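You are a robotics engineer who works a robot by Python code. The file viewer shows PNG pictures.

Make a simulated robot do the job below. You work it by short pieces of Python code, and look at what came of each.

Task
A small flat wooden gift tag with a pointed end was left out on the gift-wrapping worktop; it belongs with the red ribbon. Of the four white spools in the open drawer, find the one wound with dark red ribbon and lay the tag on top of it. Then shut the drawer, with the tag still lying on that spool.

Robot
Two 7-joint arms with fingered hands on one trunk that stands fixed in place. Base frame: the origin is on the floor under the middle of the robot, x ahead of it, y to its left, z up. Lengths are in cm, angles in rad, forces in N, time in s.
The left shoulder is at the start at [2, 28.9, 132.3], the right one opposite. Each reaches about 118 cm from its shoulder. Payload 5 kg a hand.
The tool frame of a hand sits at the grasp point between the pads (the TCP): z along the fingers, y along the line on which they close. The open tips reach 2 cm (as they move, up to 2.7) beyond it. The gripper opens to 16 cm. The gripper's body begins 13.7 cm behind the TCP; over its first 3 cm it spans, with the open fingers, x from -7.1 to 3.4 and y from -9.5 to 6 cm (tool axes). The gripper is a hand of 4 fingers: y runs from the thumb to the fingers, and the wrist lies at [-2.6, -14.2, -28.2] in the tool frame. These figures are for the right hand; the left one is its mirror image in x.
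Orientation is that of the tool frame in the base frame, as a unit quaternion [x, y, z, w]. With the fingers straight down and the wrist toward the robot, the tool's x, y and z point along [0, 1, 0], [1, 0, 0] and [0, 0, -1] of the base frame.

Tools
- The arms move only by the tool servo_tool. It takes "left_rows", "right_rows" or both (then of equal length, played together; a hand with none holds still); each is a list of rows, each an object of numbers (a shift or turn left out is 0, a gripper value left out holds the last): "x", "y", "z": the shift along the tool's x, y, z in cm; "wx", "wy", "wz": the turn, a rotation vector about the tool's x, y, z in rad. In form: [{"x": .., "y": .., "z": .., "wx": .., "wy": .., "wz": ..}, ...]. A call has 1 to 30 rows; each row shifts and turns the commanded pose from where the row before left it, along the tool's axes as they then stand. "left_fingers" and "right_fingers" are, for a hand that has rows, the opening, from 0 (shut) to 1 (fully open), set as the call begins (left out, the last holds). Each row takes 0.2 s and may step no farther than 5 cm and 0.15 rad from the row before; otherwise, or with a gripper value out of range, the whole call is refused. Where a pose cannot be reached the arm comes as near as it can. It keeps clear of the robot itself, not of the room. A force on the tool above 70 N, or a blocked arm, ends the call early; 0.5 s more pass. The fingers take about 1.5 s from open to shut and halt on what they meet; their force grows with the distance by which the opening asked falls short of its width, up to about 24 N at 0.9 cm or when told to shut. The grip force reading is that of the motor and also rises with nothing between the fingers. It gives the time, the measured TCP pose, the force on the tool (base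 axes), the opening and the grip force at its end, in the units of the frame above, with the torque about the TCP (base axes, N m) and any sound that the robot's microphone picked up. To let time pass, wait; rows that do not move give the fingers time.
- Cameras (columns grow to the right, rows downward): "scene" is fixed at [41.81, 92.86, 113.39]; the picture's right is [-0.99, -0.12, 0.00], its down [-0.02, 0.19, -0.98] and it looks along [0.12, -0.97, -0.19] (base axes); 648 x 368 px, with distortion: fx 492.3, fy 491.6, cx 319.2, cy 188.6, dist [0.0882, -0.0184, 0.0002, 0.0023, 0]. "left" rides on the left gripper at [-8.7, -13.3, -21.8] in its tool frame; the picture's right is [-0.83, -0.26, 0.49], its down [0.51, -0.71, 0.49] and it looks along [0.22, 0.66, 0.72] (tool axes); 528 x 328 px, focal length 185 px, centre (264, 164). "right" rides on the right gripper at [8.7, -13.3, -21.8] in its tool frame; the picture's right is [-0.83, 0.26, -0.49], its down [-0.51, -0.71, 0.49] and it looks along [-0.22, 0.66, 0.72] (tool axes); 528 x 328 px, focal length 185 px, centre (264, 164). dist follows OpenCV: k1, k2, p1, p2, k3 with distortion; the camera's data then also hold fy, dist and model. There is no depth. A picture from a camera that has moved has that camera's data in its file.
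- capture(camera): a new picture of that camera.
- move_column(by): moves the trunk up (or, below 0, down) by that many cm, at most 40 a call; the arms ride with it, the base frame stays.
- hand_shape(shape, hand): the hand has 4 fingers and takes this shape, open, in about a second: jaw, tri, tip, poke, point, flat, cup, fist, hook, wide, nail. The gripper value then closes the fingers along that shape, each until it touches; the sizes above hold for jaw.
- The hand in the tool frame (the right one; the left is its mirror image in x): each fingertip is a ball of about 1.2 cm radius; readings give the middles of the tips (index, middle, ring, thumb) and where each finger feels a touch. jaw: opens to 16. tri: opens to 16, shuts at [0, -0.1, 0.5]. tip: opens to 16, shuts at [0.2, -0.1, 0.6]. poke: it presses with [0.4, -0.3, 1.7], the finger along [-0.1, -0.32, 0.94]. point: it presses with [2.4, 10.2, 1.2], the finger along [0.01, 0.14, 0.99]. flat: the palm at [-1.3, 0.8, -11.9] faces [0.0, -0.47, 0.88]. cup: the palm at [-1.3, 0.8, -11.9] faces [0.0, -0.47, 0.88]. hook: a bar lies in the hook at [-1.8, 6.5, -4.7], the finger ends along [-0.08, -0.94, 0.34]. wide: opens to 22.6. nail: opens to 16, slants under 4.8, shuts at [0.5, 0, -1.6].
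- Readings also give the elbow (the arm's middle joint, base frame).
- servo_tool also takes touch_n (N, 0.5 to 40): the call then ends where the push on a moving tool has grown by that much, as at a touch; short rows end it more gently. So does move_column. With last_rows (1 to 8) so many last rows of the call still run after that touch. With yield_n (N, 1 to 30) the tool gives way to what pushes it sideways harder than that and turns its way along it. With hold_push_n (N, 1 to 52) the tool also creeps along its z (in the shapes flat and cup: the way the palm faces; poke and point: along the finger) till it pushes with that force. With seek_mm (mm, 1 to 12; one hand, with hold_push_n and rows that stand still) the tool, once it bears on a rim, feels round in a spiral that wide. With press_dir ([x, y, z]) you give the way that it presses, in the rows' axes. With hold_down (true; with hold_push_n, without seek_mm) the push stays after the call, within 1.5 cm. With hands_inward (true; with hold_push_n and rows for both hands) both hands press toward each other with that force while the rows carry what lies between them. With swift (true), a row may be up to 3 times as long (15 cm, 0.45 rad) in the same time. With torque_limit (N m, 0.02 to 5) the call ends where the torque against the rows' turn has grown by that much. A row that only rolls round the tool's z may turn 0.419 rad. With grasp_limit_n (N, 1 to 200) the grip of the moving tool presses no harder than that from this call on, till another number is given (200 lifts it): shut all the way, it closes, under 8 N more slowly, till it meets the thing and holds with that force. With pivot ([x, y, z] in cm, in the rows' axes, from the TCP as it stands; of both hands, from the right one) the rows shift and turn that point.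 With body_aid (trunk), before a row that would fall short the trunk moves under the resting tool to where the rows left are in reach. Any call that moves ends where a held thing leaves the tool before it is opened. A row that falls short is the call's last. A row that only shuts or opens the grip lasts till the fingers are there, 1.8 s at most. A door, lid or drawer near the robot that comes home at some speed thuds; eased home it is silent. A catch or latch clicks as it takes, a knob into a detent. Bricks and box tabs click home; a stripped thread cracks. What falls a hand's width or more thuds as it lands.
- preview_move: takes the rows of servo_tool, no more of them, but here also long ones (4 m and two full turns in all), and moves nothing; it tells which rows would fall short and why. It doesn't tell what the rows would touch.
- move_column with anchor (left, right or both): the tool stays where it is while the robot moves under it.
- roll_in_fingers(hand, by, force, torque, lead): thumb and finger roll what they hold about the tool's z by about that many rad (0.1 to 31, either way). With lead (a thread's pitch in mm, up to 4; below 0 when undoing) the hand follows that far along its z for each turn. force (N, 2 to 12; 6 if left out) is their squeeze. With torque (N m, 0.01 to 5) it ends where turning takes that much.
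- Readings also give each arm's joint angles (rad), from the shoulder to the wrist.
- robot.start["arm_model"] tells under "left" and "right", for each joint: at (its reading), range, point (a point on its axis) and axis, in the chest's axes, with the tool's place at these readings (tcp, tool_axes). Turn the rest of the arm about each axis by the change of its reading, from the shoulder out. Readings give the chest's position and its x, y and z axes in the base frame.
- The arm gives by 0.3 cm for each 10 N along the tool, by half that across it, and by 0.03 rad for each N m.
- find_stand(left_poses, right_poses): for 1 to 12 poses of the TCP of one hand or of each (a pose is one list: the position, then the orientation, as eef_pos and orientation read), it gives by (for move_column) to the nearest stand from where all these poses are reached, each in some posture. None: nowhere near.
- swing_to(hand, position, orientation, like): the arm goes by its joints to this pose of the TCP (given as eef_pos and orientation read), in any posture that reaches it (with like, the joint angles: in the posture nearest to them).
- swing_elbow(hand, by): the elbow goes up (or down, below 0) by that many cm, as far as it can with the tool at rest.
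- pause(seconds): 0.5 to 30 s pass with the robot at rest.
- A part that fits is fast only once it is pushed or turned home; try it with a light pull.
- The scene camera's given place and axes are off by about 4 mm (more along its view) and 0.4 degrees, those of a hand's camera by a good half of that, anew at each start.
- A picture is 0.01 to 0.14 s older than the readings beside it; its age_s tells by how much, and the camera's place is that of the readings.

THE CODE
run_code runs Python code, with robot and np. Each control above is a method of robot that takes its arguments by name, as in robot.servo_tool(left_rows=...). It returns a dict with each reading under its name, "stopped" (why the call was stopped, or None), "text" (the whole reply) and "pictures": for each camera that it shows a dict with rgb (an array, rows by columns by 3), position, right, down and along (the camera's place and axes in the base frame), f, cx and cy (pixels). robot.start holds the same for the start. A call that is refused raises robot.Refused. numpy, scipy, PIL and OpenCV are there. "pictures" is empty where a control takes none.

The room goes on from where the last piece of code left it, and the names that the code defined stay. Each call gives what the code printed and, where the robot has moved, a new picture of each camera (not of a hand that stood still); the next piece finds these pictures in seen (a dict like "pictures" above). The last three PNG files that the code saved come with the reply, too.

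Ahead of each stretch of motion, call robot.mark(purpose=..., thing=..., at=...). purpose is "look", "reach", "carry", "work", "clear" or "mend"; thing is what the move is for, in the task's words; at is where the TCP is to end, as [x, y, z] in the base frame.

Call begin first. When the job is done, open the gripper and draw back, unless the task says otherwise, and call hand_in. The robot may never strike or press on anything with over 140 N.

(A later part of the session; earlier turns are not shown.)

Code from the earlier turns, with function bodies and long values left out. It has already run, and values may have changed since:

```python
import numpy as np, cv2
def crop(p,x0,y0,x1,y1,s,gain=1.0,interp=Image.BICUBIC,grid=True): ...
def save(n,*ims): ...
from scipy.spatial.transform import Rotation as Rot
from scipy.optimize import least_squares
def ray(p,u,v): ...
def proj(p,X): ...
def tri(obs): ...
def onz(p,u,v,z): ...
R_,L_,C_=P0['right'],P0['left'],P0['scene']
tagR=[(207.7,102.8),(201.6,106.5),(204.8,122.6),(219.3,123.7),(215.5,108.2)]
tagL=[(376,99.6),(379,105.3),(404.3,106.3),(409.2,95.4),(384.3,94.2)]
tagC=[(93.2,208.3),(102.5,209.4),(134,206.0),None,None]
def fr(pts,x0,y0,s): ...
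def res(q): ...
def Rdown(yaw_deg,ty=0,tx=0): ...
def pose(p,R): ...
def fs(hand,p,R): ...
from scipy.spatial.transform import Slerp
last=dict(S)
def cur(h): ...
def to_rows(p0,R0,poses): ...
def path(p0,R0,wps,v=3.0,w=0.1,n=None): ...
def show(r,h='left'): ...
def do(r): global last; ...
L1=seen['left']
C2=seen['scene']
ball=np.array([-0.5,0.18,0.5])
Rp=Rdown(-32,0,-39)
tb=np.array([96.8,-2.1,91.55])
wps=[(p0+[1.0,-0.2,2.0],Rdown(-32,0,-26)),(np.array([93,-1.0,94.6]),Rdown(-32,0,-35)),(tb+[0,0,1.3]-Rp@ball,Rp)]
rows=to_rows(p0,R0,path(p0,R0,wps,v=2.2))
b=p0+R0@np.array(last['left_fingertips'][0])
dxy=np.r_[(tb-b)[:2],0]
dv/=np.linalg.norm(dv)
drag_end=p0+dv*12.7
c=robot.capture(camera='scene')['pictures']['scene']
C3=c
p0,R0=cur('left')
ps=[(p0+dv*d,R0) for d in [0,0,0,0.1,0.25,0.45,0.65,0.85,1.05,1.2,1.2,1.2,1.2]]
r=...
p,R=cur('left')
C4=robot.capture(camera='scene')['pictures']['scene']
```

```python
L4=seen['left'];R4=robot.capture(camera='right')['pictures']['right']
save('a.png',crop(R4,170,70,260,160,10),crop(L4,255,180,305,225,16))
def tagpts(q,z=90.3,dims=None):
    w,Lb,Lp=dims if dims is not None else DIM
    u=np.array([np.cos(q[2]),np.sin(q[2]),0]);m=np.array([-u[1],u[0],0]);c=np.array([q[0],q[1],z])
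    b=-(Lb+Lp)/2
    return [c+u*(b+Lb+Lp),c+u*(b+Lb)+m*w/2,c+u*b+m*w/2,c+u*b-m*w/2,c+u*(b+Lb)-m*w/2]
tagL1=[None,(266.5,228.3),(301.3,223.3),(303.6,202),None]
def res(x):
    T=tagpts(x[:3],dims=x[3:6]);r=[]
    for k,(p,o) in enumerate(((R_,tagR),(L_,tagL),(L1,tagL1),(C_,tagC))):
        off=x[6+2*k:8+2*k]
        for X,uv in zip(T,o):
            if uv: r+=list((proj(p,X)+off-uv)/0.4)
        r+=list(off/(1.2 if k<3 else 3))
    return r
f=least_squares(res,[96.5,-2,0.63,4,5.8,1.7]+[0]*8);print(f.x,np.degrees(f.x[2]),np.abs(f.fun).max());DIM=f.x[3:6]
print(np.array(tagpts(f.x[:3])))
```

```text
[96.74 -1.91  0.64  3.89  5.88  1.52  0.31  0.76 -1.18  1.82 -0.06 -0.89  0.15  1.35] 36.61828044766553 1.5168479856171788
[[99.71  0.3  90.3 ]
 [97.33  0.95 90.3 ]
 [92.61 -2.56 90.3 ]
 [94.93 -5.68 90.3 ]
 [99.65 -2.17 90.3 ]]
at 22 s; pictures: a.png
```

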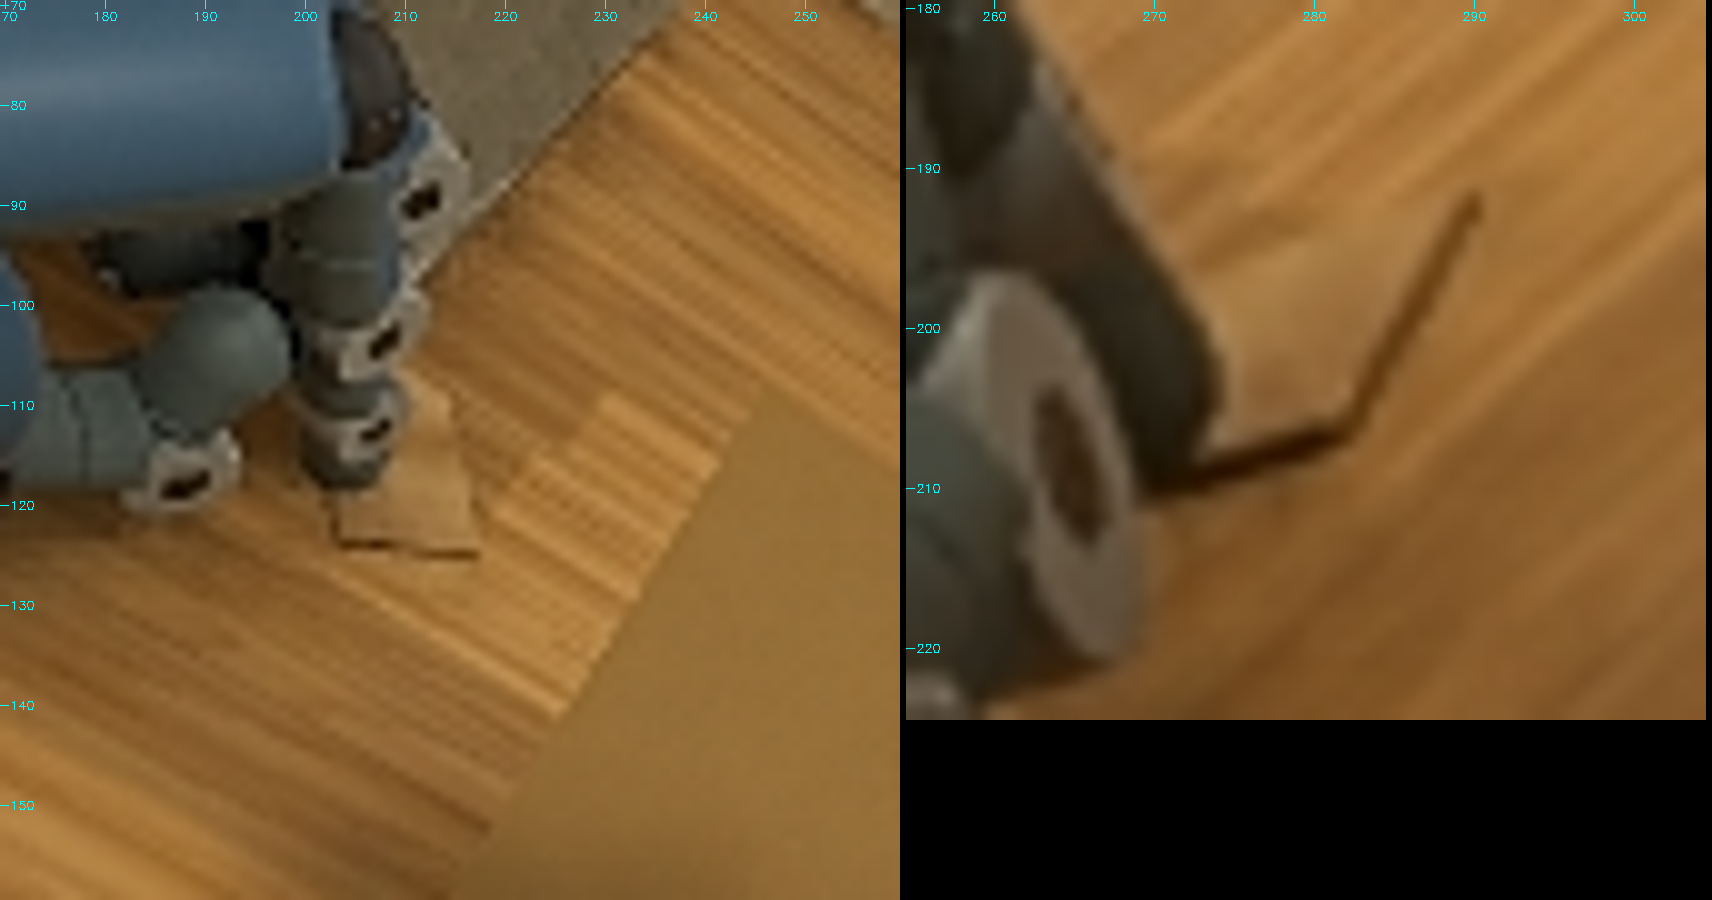

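```python
def fit_tag(obs,q0,z=90.3):
    def res(q):
        T=tagpts(q,z);r=[]
        for p,o,off in obs:
            for X,uv in zip(T,o):
                if uv: r+=list(proj(p,X)+off-uv)
        return r
    f=least_squares(res,q0);print('tag',f.x[:2],np.degrees(f.x[2]),'res',np.abs(f.fun).max());return f.x
oR=np.array([0.31,0.76]);oL=np.array([-0.3,-0.3])
qa=fit_tag([(R4,[None,None,(203.2,123.2),(217.6,124.2),(214,109)],oR)],[96,-2,.64])
qb=fit_tag([(L4,[None,None,(282,205.3),(290,191.5),None],oL)],[96,-2,.64])
p,R=cur('left');b=p+R@np.array(last['left_fingertips'][0]);print(b,proj(R4,b)+oR)
q=np.array([96.2,-1.82,0.64])
u=np.array([np.cos(q[2]),np.sin(q[2]),0]);n=np.array([u[1],-u[0],0])
cen=np.array([q[0],q[1],0])-0.35*u
ball=np.array([-0.5,0.18,0.5])
Rp=Rdown(-28,0,-27)
tb=cen+u*0.95+n*(1.95+0.8+0.9)+[0,0,91.15];print('ball target',tb)
robot.mark(purpose='mend',thing='wooden gift tag',at=[float(v) for v in tb-Rp@ball])
p0,R0=cur('left')
wps=[(p0+[0.1,0,1.3],R0),(np.array([96.5,-2.2,93.7]),Rdown(-30,0,-32)),(tb+[0,0,1.2]-Rp@ball,Rp)]
rows=to_rows(p0,R0,path(p0,R0,wps,v=1.6,w=0.06))
print(len(rows),robot.preview_move(left_rows=rows)['text'])
r=do(robot.servo_tool(left_rows=rows));show(r)
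p0,R0=cur('left');b=p0+R0@np.array(last['left_fingertips'][0]);print(b)
dxy=np.r_[(tb-b)[:2],0]
ps=[(p0+dxy*min(1,(i+1)/2)+[0,0,-d],R0) for i,d in enumerate([0.4,0.7,0.9,1.1,1.3,1.5,1.7,1.9,2.1])]
r=do(robot.servo_tool(left_rows=to_rows(p0,R0,ps),touch_n=2.5));show(r);print(r.get('left_touch'))
p,R=cur('left');print(p+R@np.array(last['left_fingertips'][0]))
R5=robot.capture(camera='right')['pictures']['right'];L5=robot.capture(camera='left')['pictures']['left']
save('a.png',crop(R5,170,70,260,160,10),crop(L5,240,170,320,250,11))
```

```text
tag [96.03 -1.78] 35.938712174502726 res 0.4993098881500231
tag [96.17 -1.99] 37.59943721310118 res 0.4524267829031601
[93.57 -1.55 91.29] [204.4  115.28]
ball target [98.86 -4.39 91.15]
8 every row is in reach
left fingertips at the last pose, as now bent (base frame): [[98.2, -4.3, 91.9], [95.8, -0.5, 98.5], [96.2, 2.6, 99.5], [94.9, -3.1, 97.8]]
stopped None t 25.4 pos [98.38 -3.67 92.16] y [ 0.79 -0.42  0.45] z [ 0.39 -0.21 -0.89] F [0.9, -0.1, -0.9] T [0.0, 0.0, -0.03] w 0.02 ff 0.1
tips [[-0.68, 0.02, 0.53], [1.63, -0.62, -7.29], [4.57, -1.08, -8.69], [-1.01, -0.68, -6.42]] elbow [46.78, 26.56, 136.07] q [1.724, -0.019, 0.494, 0.983, -0.407, 0.251, -0.209] chest [1.16, -0.07, 132.26]
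[98.29 -4.39 91.7 ]
stopped stopped in row 6 (left hand): the force on the tool changed by as much as was asked; the commanded pose now lies on the row's line, as far along as the tool got t 27.0 pos [99.18 -3.4  91.48] y [ 0.79 -0.42  0.45] z [ 0.39 -0.22 -0.89] F [-0.5, -0.8, 2.2] T [-0.03, 0.02, 0.01] w 0.02 ff 0.2
tips [[-0.43, 0.2, 0.46], [1.63, -0.62, -7.29], [4.57, -1.08, -8.69], [-0.98, -0.47, -6.48]] elbow [46.76, 26.73, 134.63] q [1.688, -0.009, 0.525, 0.932, -0.447, 0.223, -0.208] chest [1.14, -0.06, 132.26]
[[-0.63, -0.07, 1.57], None, None, None]
[99.32 -3.96 91.16]
at 27 s; pictures: scene, left, a.png
```

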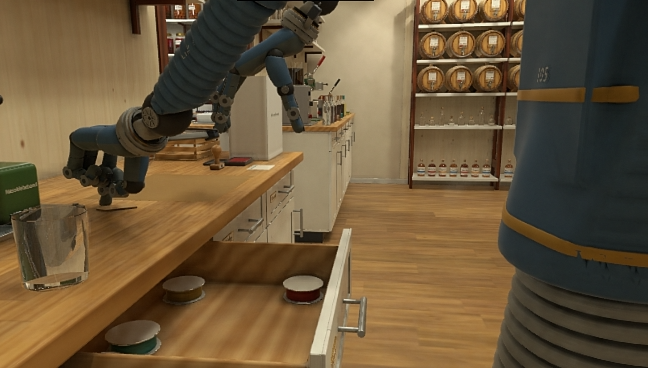

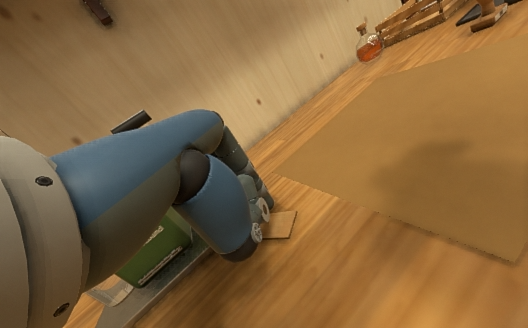

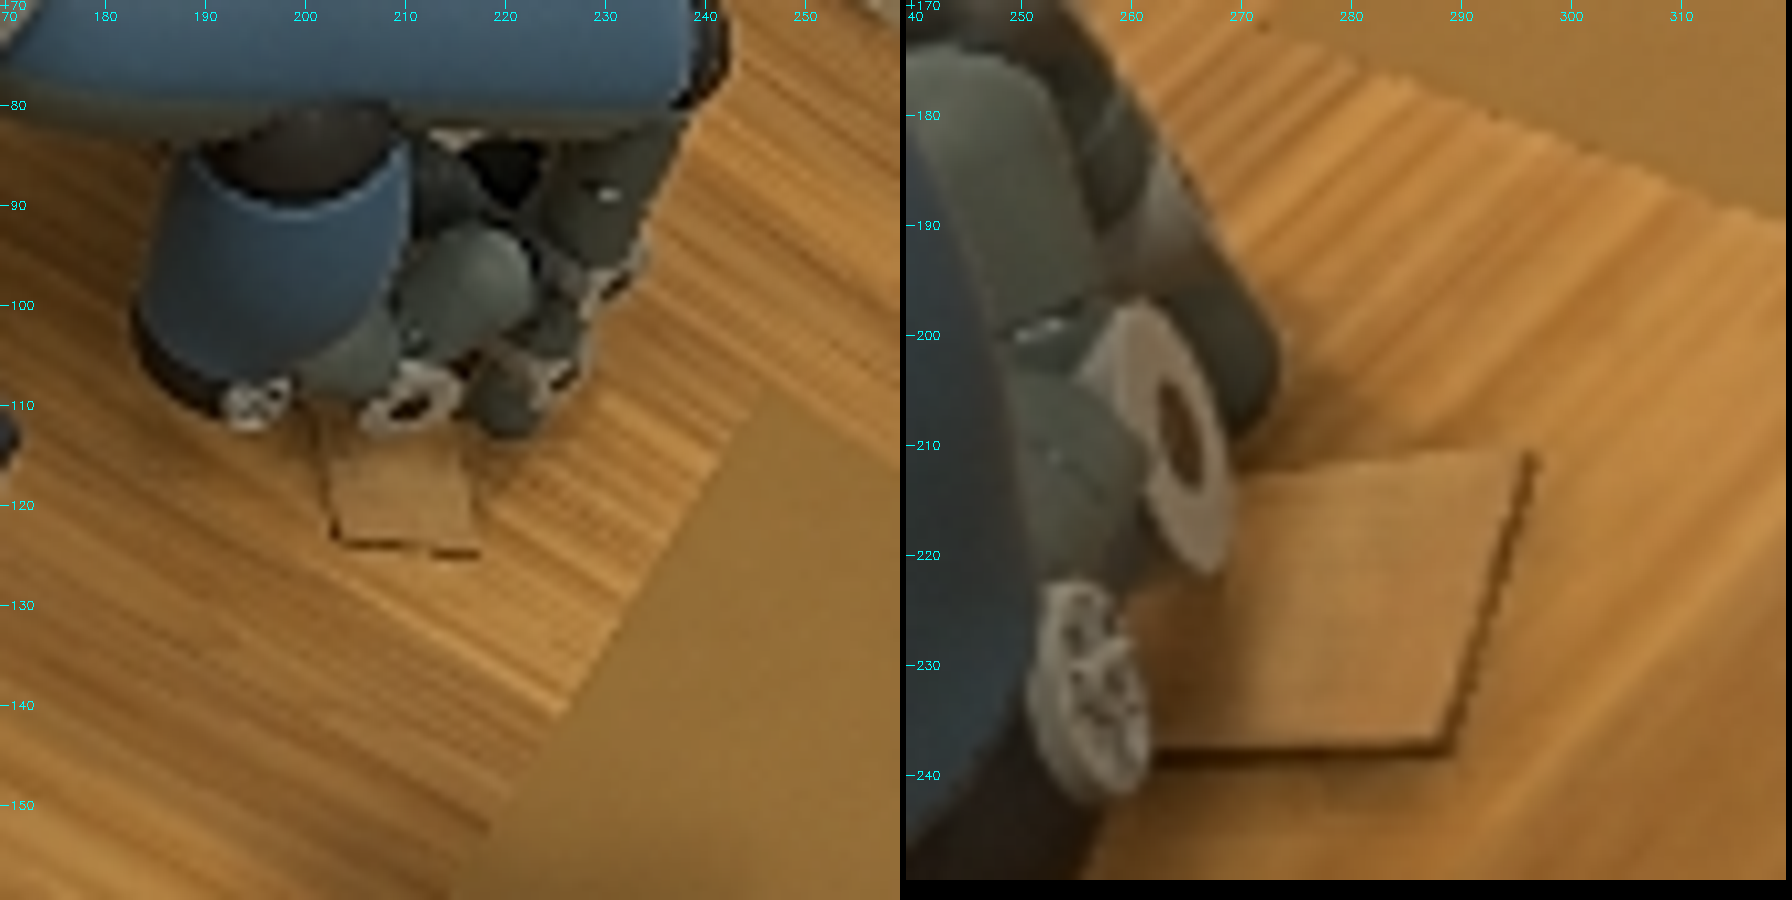

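```python
L5q=fit_tag([(L5,[None,None,(288.7,236.5),(296,210.5),None],oL)],[96,-2,.64])
p,R=cur('left');b0=(p+R@ball)[:2]
def simpush(c,th,bpath,rho,mu):
    c=np.array(c,float);out=[]
    for k in range(len(bpath)-1):
        for s in np.linspace(0,1,60)[1:]:
            b=bpath[k]+(bpath[k+1]-bpath[k])*s; vb=(bpath[k+1]-bpath[k])/59
            u=np.array([np.cos(th),np.sin(th)]);n=np.array([u[1],-u[0]])
            if (b-c)@n>2.75+1e-6: continue
            r=b-0.8*n-c; rp=np.array([-r[1],r[0]])
            M=np.eye(2)+np.outer(rp,rp)/rho**2
            f=np.linalg.solve(M,vb);fn=-f@n;ft=f@u
            if abs(ft)>mu*fn:
                d=-n+np.sign(ft)*mu*u; f=d*((vb@n)/((M@d)@n))
            c+=f;th+=rp@f/rho**2
        out.append((np.round(c,1).tolist(),round(np.degrees(th)),round(float((b-c)@u),1)))
    return out
cen2=cen[:2]
cont=cen2+u[:2]*0.95+n[:2]*2.75
for ang in (135,145):
    d=np.array([np.cos(np.radians(ang)),np.sin(np.radians(ang))])
    d2=np.array([np.cos(np.radians(ang+25)),np.sin(np.radians(ang+25))])
    bp=[b0,cont,cont+3.5*d,cont+3.5*d+3*d2]
    for rho in(2.2,3,3.7):
        print(ang,rho,simpush(cen2,0.64,bp,rho,0.4)[1:])
```

```text
tag [95.99 -1.8 ] 38.0179974927971 res 0.807935348994306
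135 2.2 [([93.2, -0.2], 55, 0.7), ([90.3, 0.8], 58, 0.6)]
135 3 [([93.3, 0.1], 48, 0.8), ([90.4, 1.1], 48, 0.8)]
135 3.7 [([93.3, 0.2], 45, 0.8), ([90.6, 1.3], 44, 0.7)]
145 2.2 [([92.9, -0.3], 45, 0.8), ([90.6, 0.9], 38, 0.3)]
145 3 [([93.0, -0.2], 42, 0.9), ([90.7, 1.0], 37, 0.1)]
145 3.7 [([93.0, -0.1], 40, 0.9), ([90.8, 1.1], 37, 0.0)]
at 27 s; pictures: none, as the robot has not moved
```

```python
def dirv(a): return np.array([np.cos(np.radians(a)),np.sin(np.radians(a))])
p0,R0=cur('left')
e=cont+4.0*dirv(133)
wps=[(p0+np.r_[cont-b0,0],R0),(p0+np.r_[e-b0,0],R0)]
robot.mark(purpose='work',thing='wooden gift tag',at=[float(v) for v in wps[-1][0]])
ps=[(p0,R0)]+path(p0,R0,wps,n=13)
r=do(robot.servo_tool(left_rows=to_rows(p0,R0,ps),hold_push_n=3.5,press_dir=[float(v) for v in R0.T@np.array([0,0,-1.])]));show(r);print(r.get('left_touch'))
p,R=cur('left');print(p+R@ball)
R6=robot.capture(camera='right')['pictures']['right'];L6=robot.capture(camera='left')['pictures']['left']
save('a.png',crop(R6,150,70,240,160,10),crop(L6,240,170,320,250,11))
```

```text
stopped None t 30.5 pos [95.35 -0.37 91.34] y [ 0.79 -0.42  0.45] z [ 0.4  -0.22 -0.89] F [0.5, -1.2, 3.2] T [-0.04, 0.0, 0.02] w 0.02 ff 0.0
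tips [[-0.54, 0.07, 0.52], [1.63, -0.62, -7.29], [4.57, -1.08, -8.69], [-0.98, -0.57, -6.44]] elbow [46.23, 29.62, 138.36] q [1.773, 0.052, 0.478, 1.155, -0.415, 0.353, -0.23] chest [1.11, -0.05, 132.26]
[[-0.5, -0.45, 1.44], None, None, None]
[95.46 -0.99 90.98]
at 31 s; pictures: scene, left, a.png
```

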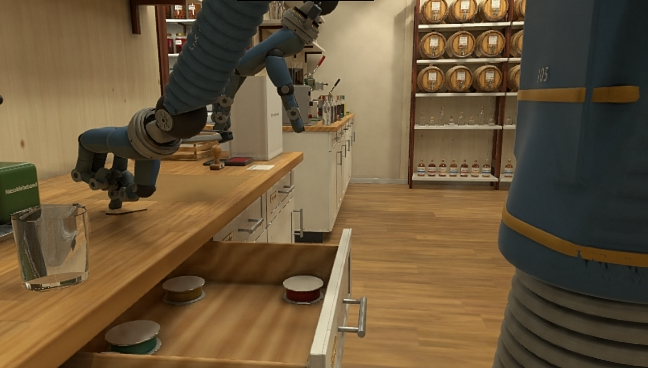

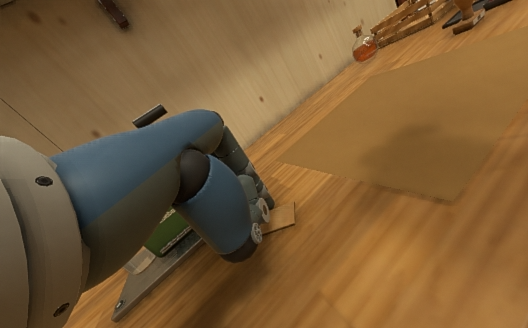

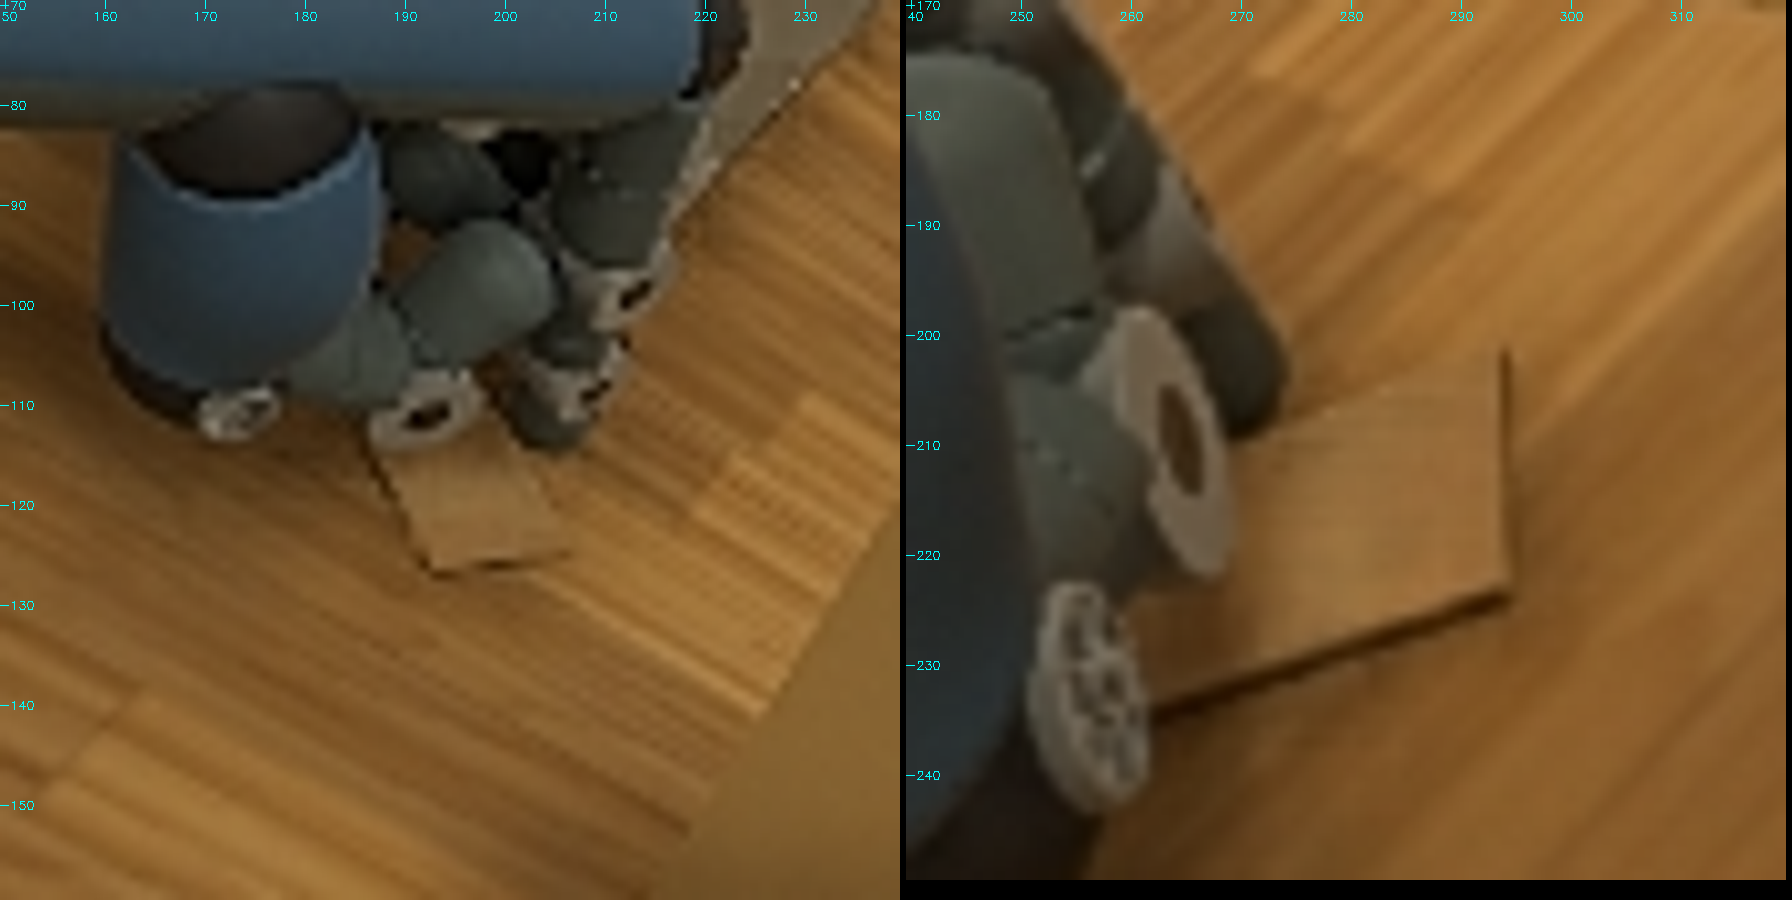

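```python
qa=fit_tag([(R6,[None,None,(193,126.3),(207,124.2),None],oR)],[93,0,.9])
qb=fit_tag([(L6,[None,None,(294.3,222.5),(293.8,201),None],oL)],[93,0,.9])
q=(qa+qb)/2
u=np.array([np.cos(q[2]),np.sin(q[2])]);n=np.array([u[1],-u[0]]);cen2=q[:2]-0.35*u
p,R=cur('left');b0=(p+R@ball)[:2];print((b0-cen2)@u,(b0-cen2)@n)
cen2=cen2+((b0-cen2)@n-2.75)*n
for a1,a2 in((150,160),(155,170),(160,175),(165,180)):
    bp=[b0,b0+3*dirv(a1),b0+3*dirv(a1)+3*dirv(a2)]
    for rho in(2.2,3): print(a1,a2,rho,simpush(cen2,q[2],bp,rho,0.4))
```

```text
tag [92.84  0.81] 54.075511465160496 res 0.022893258357129298
tag [92.96  0.64] 52.987127961091595 res 0.3095822156011252
0.4872160518802478 3.0797721342172664
150 160 2.2 [([90.3, 1.5], 60, 0.4), ([87.4, 2.5], 61, 0.4)]
150 160 3 [([90.3, 1.6], 58, 0.4), ([87.5, 2.6], 58, 0.4)]
155 170 2.2 [([90.2, 1.4], 56, 0.5), ([87.4, 2.3], 47, 0.5)]
155 170 3 [([90.2, 1.5], 55, 0.5), ([87.4, 2.3], 49, 0.4)]
160 175 2.2 [([90.2, 1.3], 51, 0.5), ([87.8, 2.3], 40, 0.2)]
160 175 3 [([90.2, 1.3], 52, 0.5), ([87.7, 2.2], 45, 0.1)]
165 180 2.2 [([90.1, 1.2], 47, 0.6), ([88.2, 2.2], 34, -0.2)]
165 180 3 [([90.1, 1.2], 50, 0.5), ([88.0, 2.0], 41, -0.3)]
at 31 s; pictures: none, as the robot has not moved
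```

```python
p0,R0=cur('left')
e1=3*dirv(148);e2=e1+3*dirv(158)
wps=[(p0+np.r_[e1,0],R0),(p0+np.r_[e2,0],R0)]
robot.mark(purpose='work',thing='wooden gift tag',at=[float(v) for v in wps[-1][0]])
ps=path(p0,R0,wps,n=14)
r=do(robot.servo_tool(left_rows=to_rows(p0,R0,ps),hold_push_n=3.5,press_dir=[float(v) for v in R0.T@np.array([0,0,-1.])]));show(r);print(r.get('left_touch'))
p,R=cur('left');print(p+R@ball)
R7=robot.capture(camera='right')['pictures']['right'];L7=robot.capture(camera='left')['pictures']['left']
save('a.png',crop(R7,130,70,220,160,10),crop(L7,240,170,320,250,11))
```

```text
stopped None t 34.0 pos [90.11  2.44 91.42] y [ 0.79 -0.42  0.45] z [ 0.4  -0.22 -0.89] F [0.4, -0.6, 3.4] T [-0.04, -0.05, 0.0] w 0.02 ff 0.1
tips [[-0.48, 0.13, 0.43], [1.63, -0.62, -7.29], [4.57, -1.08, -8.69], [-1.06, -0.5, -6.39]] elbow [45.74, 31.98, 142.26] q [1.862, 0.105, 0.428, 1.393, -0.379, 0.496, -0.265] chest [1.12, -0.02, 132.24]
[[-0.57, -0.12, 1.48], None, None, None]
[90.22  1.82 91.06]
at 34 s; pictures: scene, left, a.png
```

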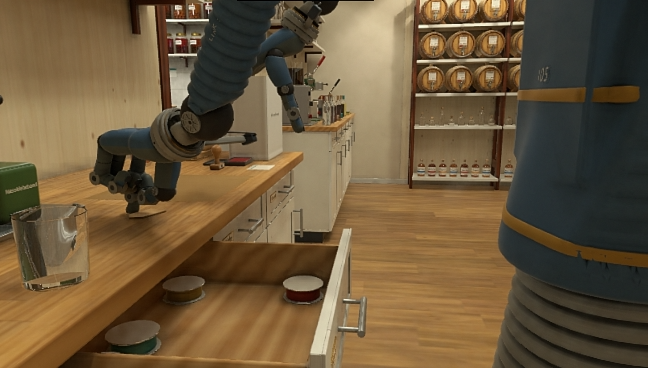

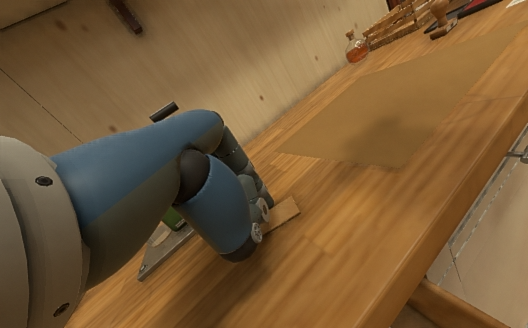

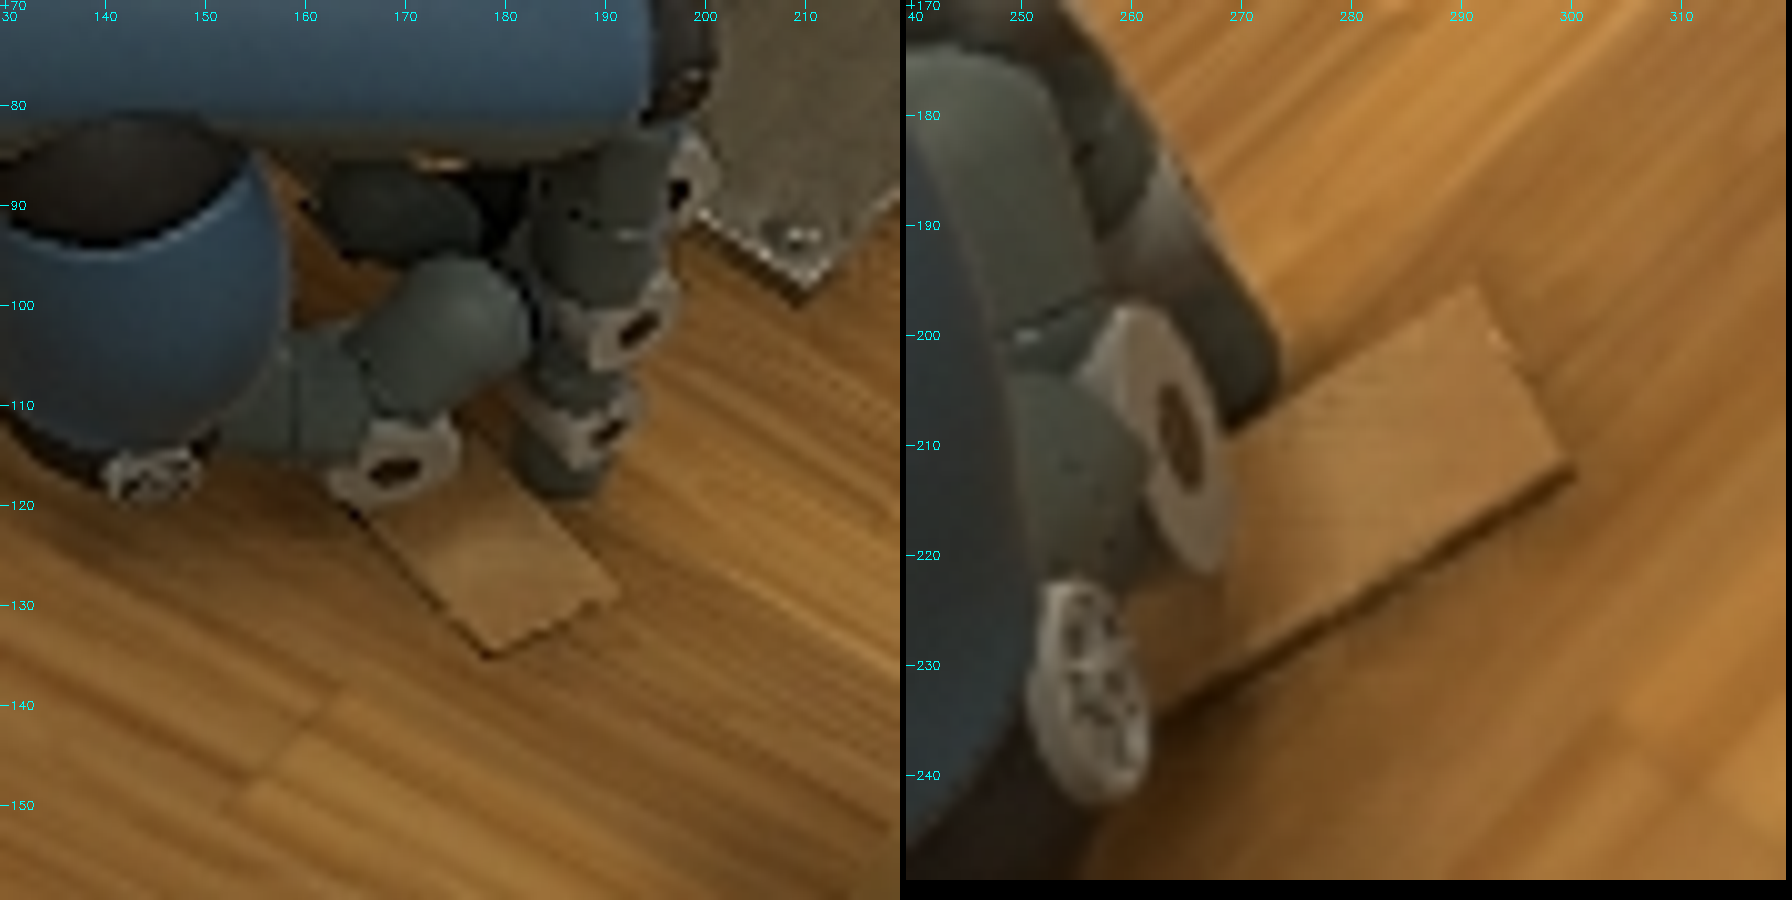

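```python
qa=fit_tag([(R7,[None,None,(178.5,134.8),(191.8,128.6),None],oR)],[88,3,1.1])
qb=fit_tag([(L7,[None,None,(300,211),(290.8,195.3),None],oL)],[88,3,1.1])
q=(qa+qb)/2
yaw=np.degrees(q[2])-90
Rg=Rdown(yaw)
u=np.array([np.cos(q[2]),np.sin(q[2]),0])
cen=np.r_[q[:2],0]-0.3*u
tcp=cen+0.5*Rg[:,0]+[0,0,95.0]
robot.mark(purpose='reach',thing='wooden gift tag',at=[float(tcp[0]),float(tcp[1]),90.5])
p0,R0=cur('left')
wps=[(p0+[0.15,-0.05,1.6],Rdown(-27,0,-24)),(tcp,Rg)]
rows=to_rows(p0,R0,path(p0,R0,wps,v=1.6,w=0.08))
print(len(rows),robot.preview_move(left_rows=rows+[{'z':6}])['text'])
r=do(robot.servo_tool(left_rows=rows));show(r)
r=do(robot.hand_shape(shape='nail',hand='left'));show(r)
```

```text
tag [87.6   2.97] 70.49940787848357 res 0.06447659893845525
tag [87.7   2.91] 71.32224348157318 res 0.12378242723892185
10 every row is in reach
left fingertips at the last pose, as now bent (base frame): [[87.6, 2.5, 88.3], [87.6, 4.8, 96.1], [88.1, 7.7, 97.5], [86.8, 2.3, 95.3]]
stopped None t 36.8 pos [87.67  2.89 94.77] y [ 0.95 -0.33 -0.  ] z [ 0.  0. -1.] F [0.8, -0.3, 0.2] T [-0.01, 0.02, -0.01] w 0.02 ff 0.1
tips [[-0.58, 0.09, 0.55], [1.63, -0.62, -7.29], [4.57, -1.08, -8.69], [-0.99, -0.57, -6.4]] elbow [42.77, 19.53, 148.95] q [2.037, -0.195, 0.166, 1.199, -0.017, -0.18, -0.089] chest [1.16, -0.06, 132.29]
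stopped None t 37.7 pos [87.67  2.89 94.77] y [ 0.95 -0.33 -0.  ] z [ 0.  0. -1.] F [-0.3, 0.3, -0.2] T [0.0, -0.04, 0.01] w 14.89 ff 0.0
tips [[-0.05, 8.71, 0.62], [1.63, -0.62, -7.29], [4.57, -1.08, -8.69], [-0.07, -8.7, 0.53]] elbow [42.77, 19.53, 148.95] q [2.037, -0.195, 0.166, 1.199, -0.017, -0.18, -0.089] chest [1.16, -0.06, 132.29]
at 38 s; pictures: scene, left
```

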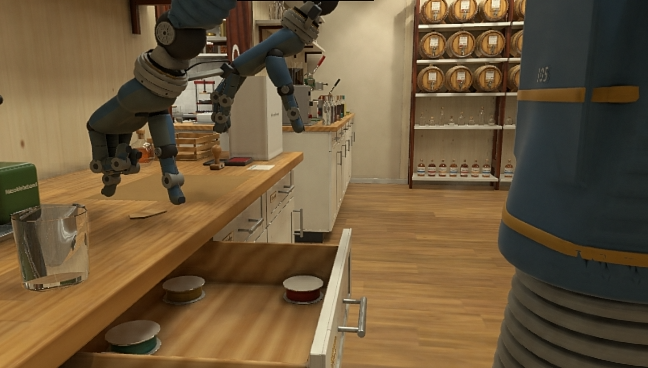

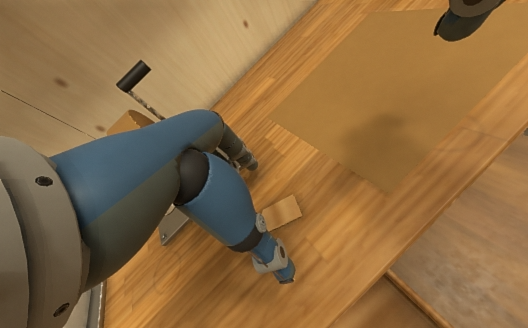

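```python
L8=seen['left'];R8=robot.capture(camera='right')['pictures']['right']
p0,R0=cur('left')
ps=[(p0+[0,0,-d],R0) for d in [0.05,0.15,0.3,0.5,0.75,1.0,1.25,1.45,1.5]]
r=do(robot.servo_tool(left_rows=to_rows(p0,R0,ps),left_fingers=4.8/16));show(r)
R9=robot.capture(camera='right')['pictures']['right'];L9=robot.capture(camera='left')['pictures']['left'];C9=robot.capture(camera='scene')['pictures']['scene']
save('a.png',crop(R8,145,100,205,150,14),crop(L8,250,185,315,240,14))
save('b.png',crop(R9,125,70,225,150,9),crop(L9,225,160,315,240,11))
save('c.png',crop(C9,80,100,220,230,9,1.3))
```

```text
stopped None t 41.7 pos [87.51  2.99 93.27] y [ 0.95 -0.32 -0.01] z [-0.01  0.   -1.  ] F [-0.1, 0.2, 0.8] T [-0.01, 0.02, -0.02] w 4.82 ff 0.1
tips [[-0.38, 3.67, -1.45], [1.64, -0.6, -7.4], [4.57, -1.08, -8.69], [-0.27, -3.76, -1.62]] elbow [43.08, 19.61, 147.98] q [2.014, -0.195, 0.162, 1.19, -0.019, -0.168, -0.091] chest [1.16, -0.06, 132.29]
at 42 s; pictures: scene, left, a.png, b.png, c.png
```

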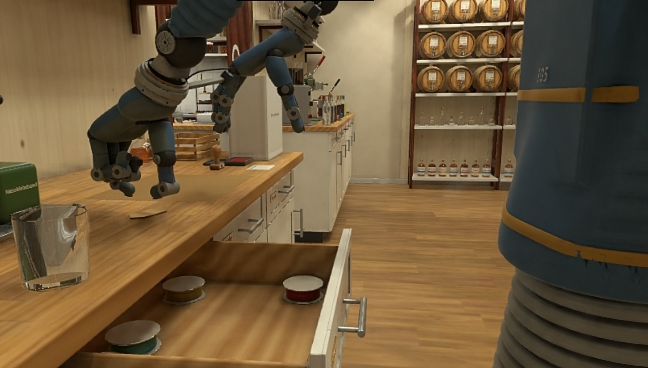

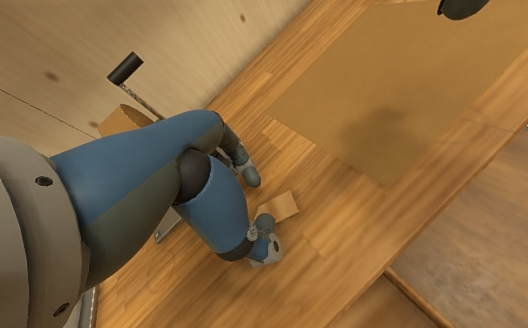

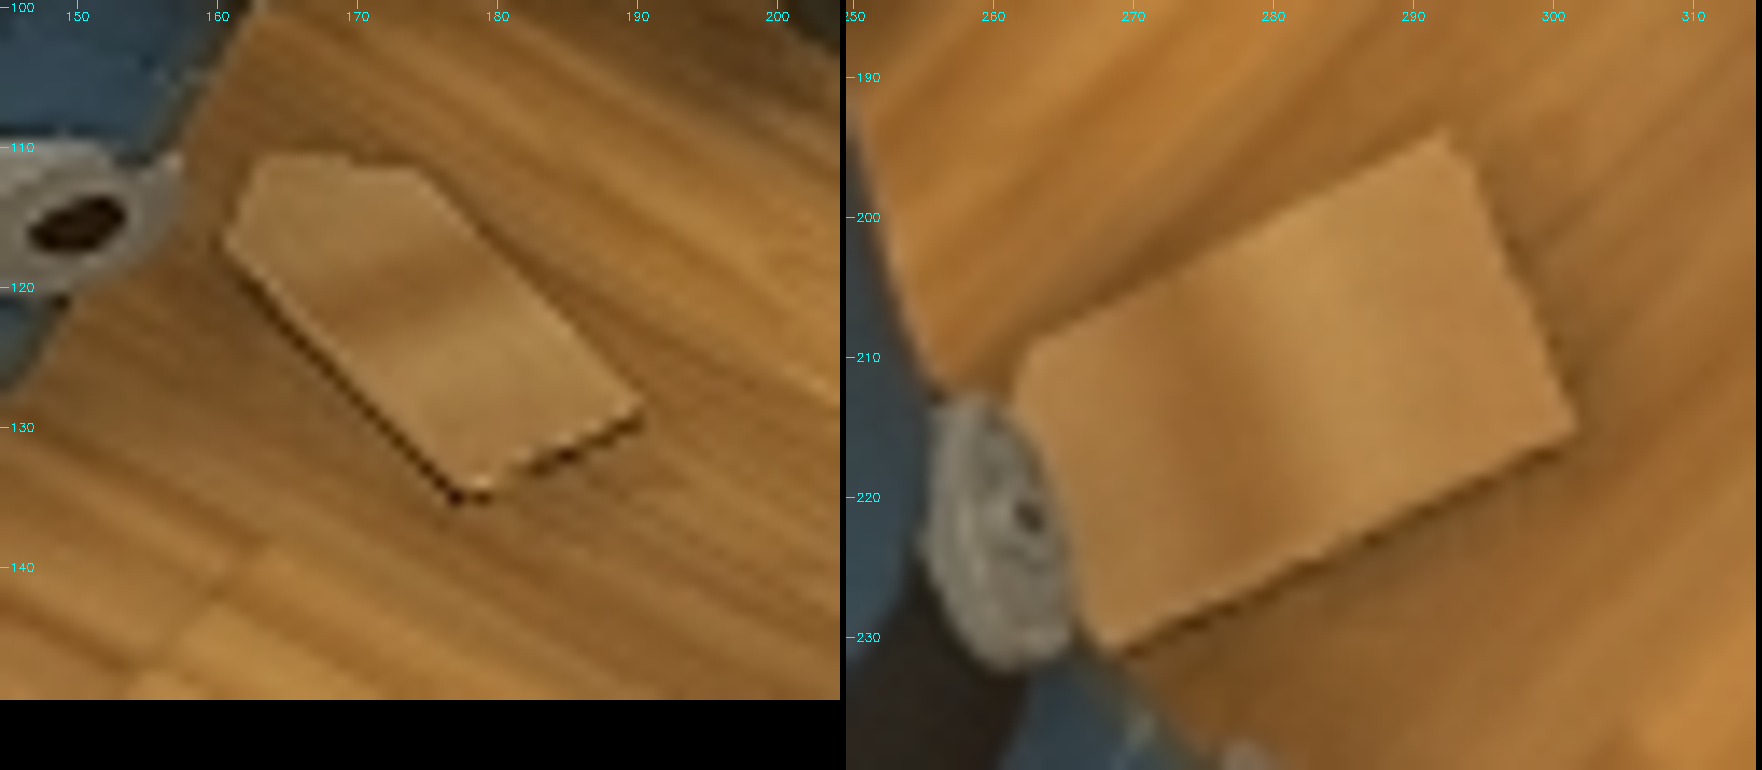

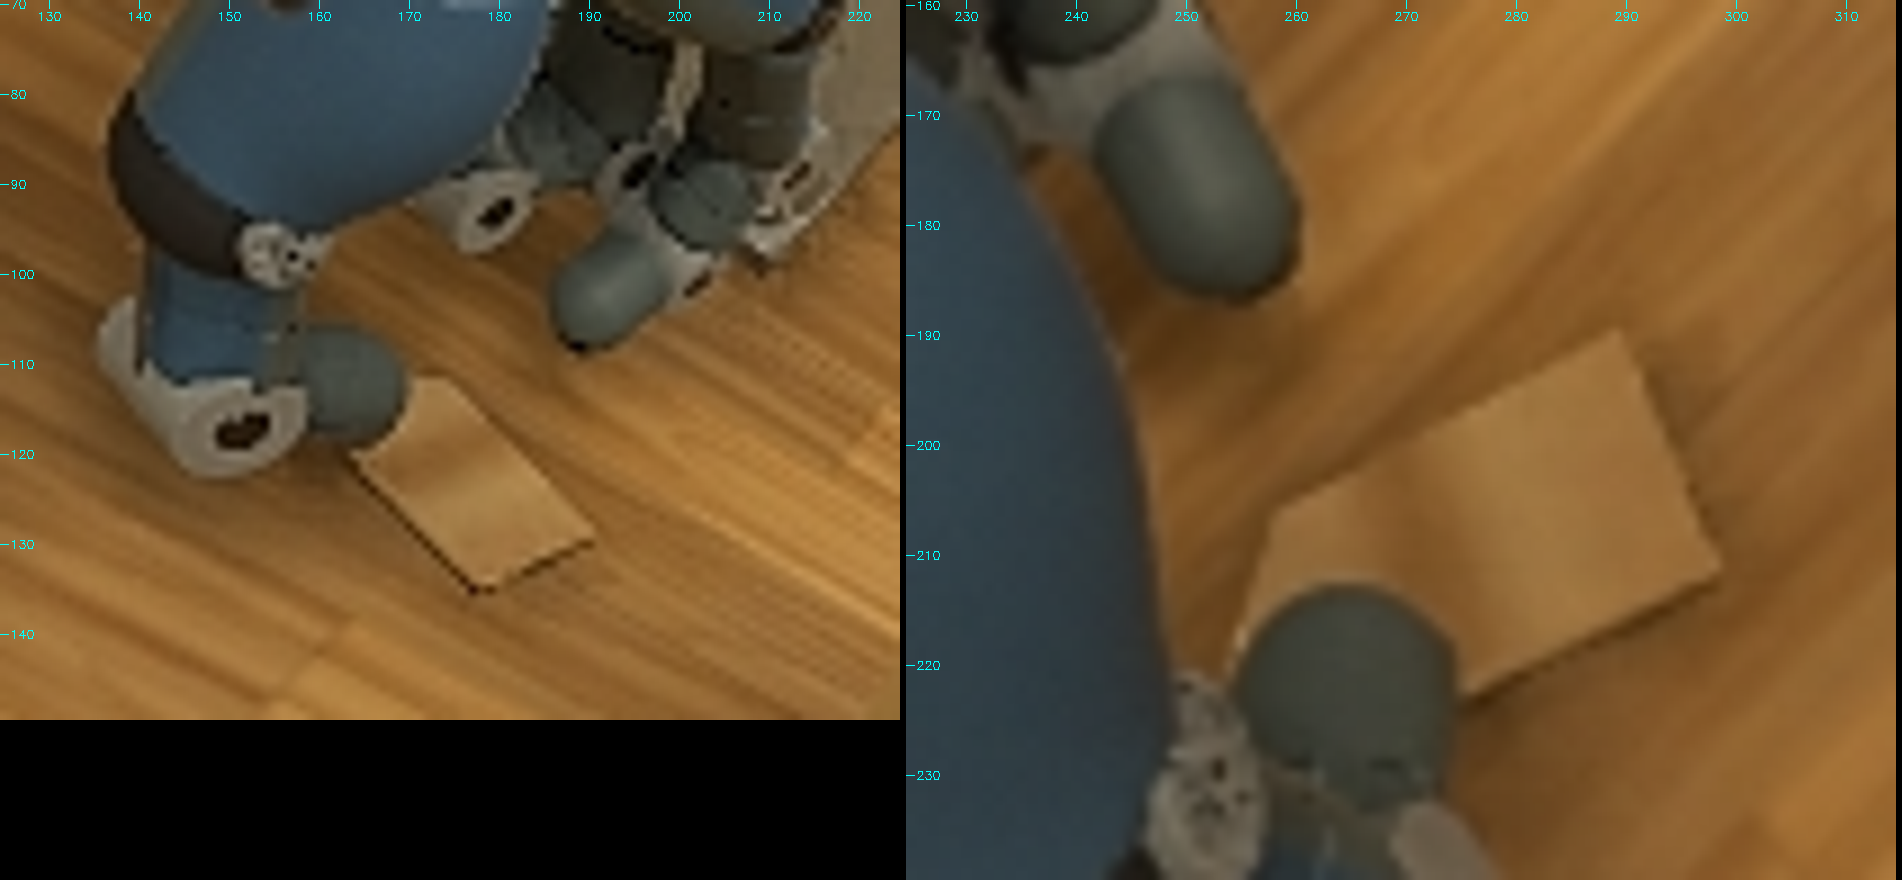

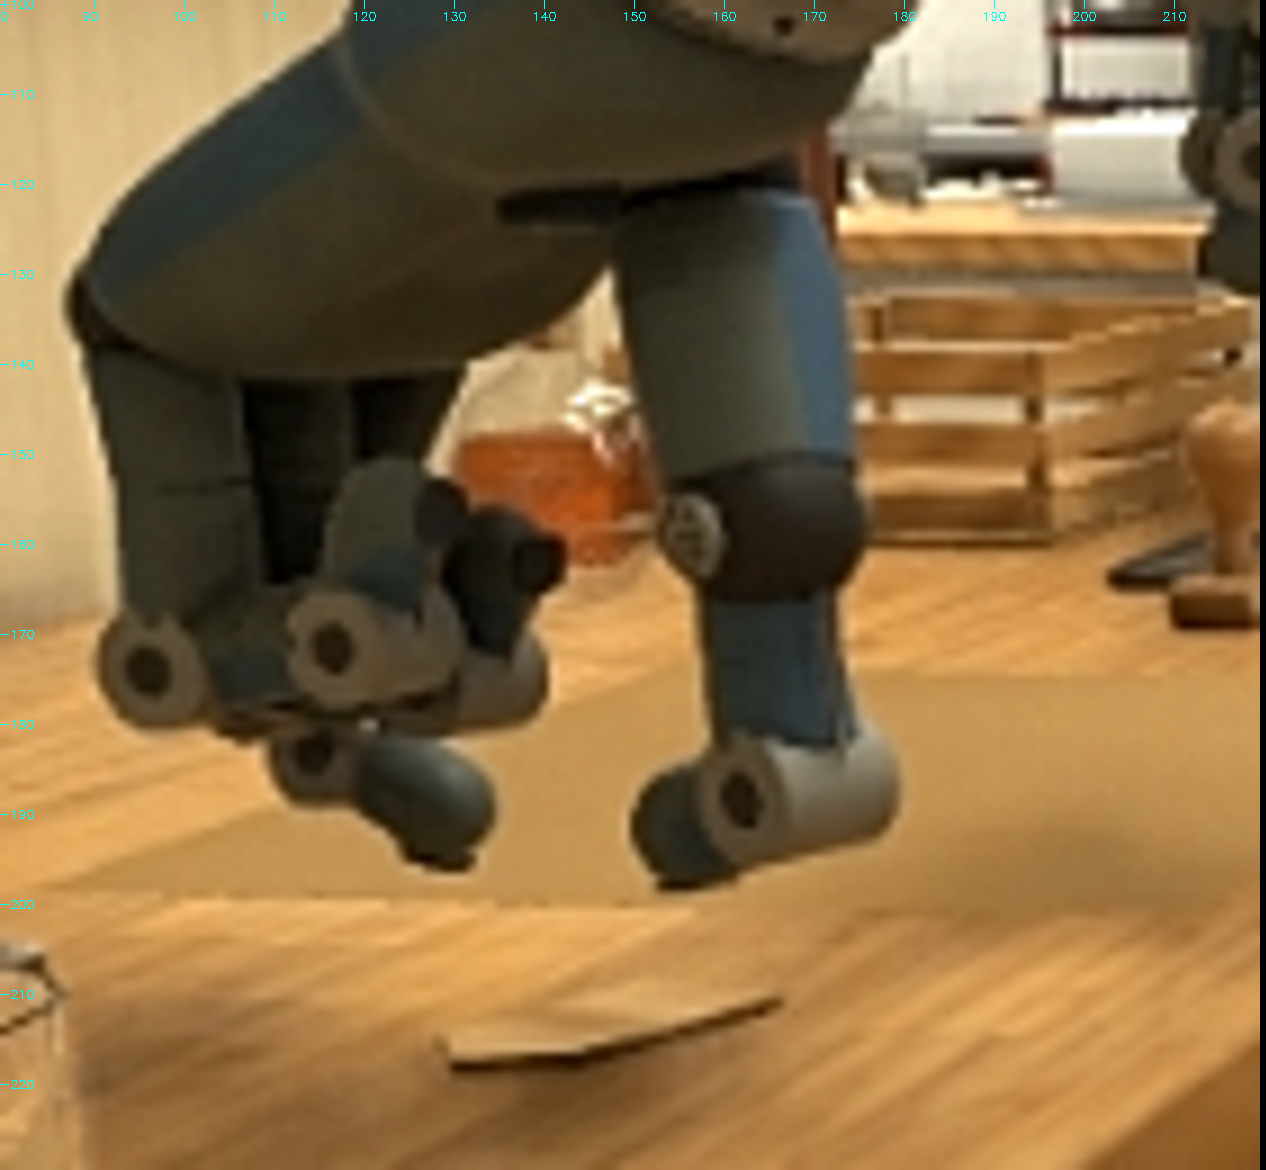

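```python
qa=fit_tag([(R8,[(163.3,110.3),(160.2,116.8),(177.6,134.6),(190.6,128.6),(174.6,111.8)],oR)],[88,3,1.2])
qb=fit_tag([(L8,[None,(268,231),(301.7,215),(292.3,193.5),(262.3,209.3)],oL)],[88,3,1.2])
qc=fit_tag([(L9,[None,None,(298.6,211.2),(289.4,189.2),(257.8,206)],oL)],[88,3,1.2])
p0,R0=cur('left')
for t in(last['left_fingertips'][0],last['left_fingertips'][3]): print(proj(L9,p0+R0@np.array(t)),proj(R9,p0+R0@np.array(t))+oR)
q=(qb+qc+qa)/3
u=np.array([np.cos(q[2]),np.sin(q[2]),0]);cen=np.r_[q[:2],0]-0.33*u
Rg=Rdown(np.degrees(q[2])-90)
g=cen+0.38*Rg[:,0];print('grasp',g,np.degrees(q[2])-90)
robot.mark(purpose='reach',thing='wooden gift tag',at=[float(g[0]),float(g[1]),90.2])
sl=Slerp([0,1],Rot.from_matrix(np.array([R0,Rg])))
ps=[]
for i,z in enumerate([92.8,92.3,91.8,91.3,90.9,90.6,90.4,90.2,90.05,89.9,89.75,89.6,89.45,89.3]):
    k=min(1,(i+1)/4); ps.append((np.r_[p0[:2]+(g-p0)[:2]*k,z],sl(k).as_matrix()))
r=do(robot.servo_tool(left_rows=to_rows(p0,R0,ps),touch_n=3.0));show(r);print(r.get('left_touch'))
R10=robot.capture(camera='right')['pictures']['right'];L10=robot.capture(camera='left')['pictures']['left'];C10=robot.capture(camera='scene')['pictures']['scene']
save('b.png',crop(R10,125,80,215,150,10),crop(L10,230,165,305,235,12))
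save('c.png',crop(C10,100,180,200,230,14,1.3))
```

```text
tag [87.5   3.08] 70.34122737285097 res 0.4766726834852193
tag [87.47  3.12] 69.92080440891611 res 0.23233755689858526
tag [87.38  3.15] 70.33472129241106 res 0.2887412684382298
[254.98 178.1 ] [190.91 104.6 ]
[267.17 223.79] [162.73 113.47]
grasp [87.47  3.16  0.  ] -19.801082308607278
stopped stopped in row 14 (left hand): the force on the tool changed by as much as was asked; the commanded pose now lies on the row's line, as far along as the tool got t 45.0 pos [87.74  3.33 89.88] y [ 0.94 -0.34  0.  ] z [ 0.  0. -1.] F [-0.4, -0.6, 1.4] T [-0.06, -0.08, -0.02] w 4.82 ff 0.0
tips [[-0.38, 3.67, -1.45], [1.64, -0.6, -7.4], [4.57, -1.08, -8.69], [-0.27, -3.76, -1.62]] elbow [43.98, 20.4, 145.57] q [1.953, -0.178, 0.173, 1.168, -0.037, -0.129, -0.119] chest [1.15, -0.06, 132.29]
[[-0.94, 3.08, -0.11], None, None, None]
at 45 s; pictures: scene, left, b.png, c.png
```

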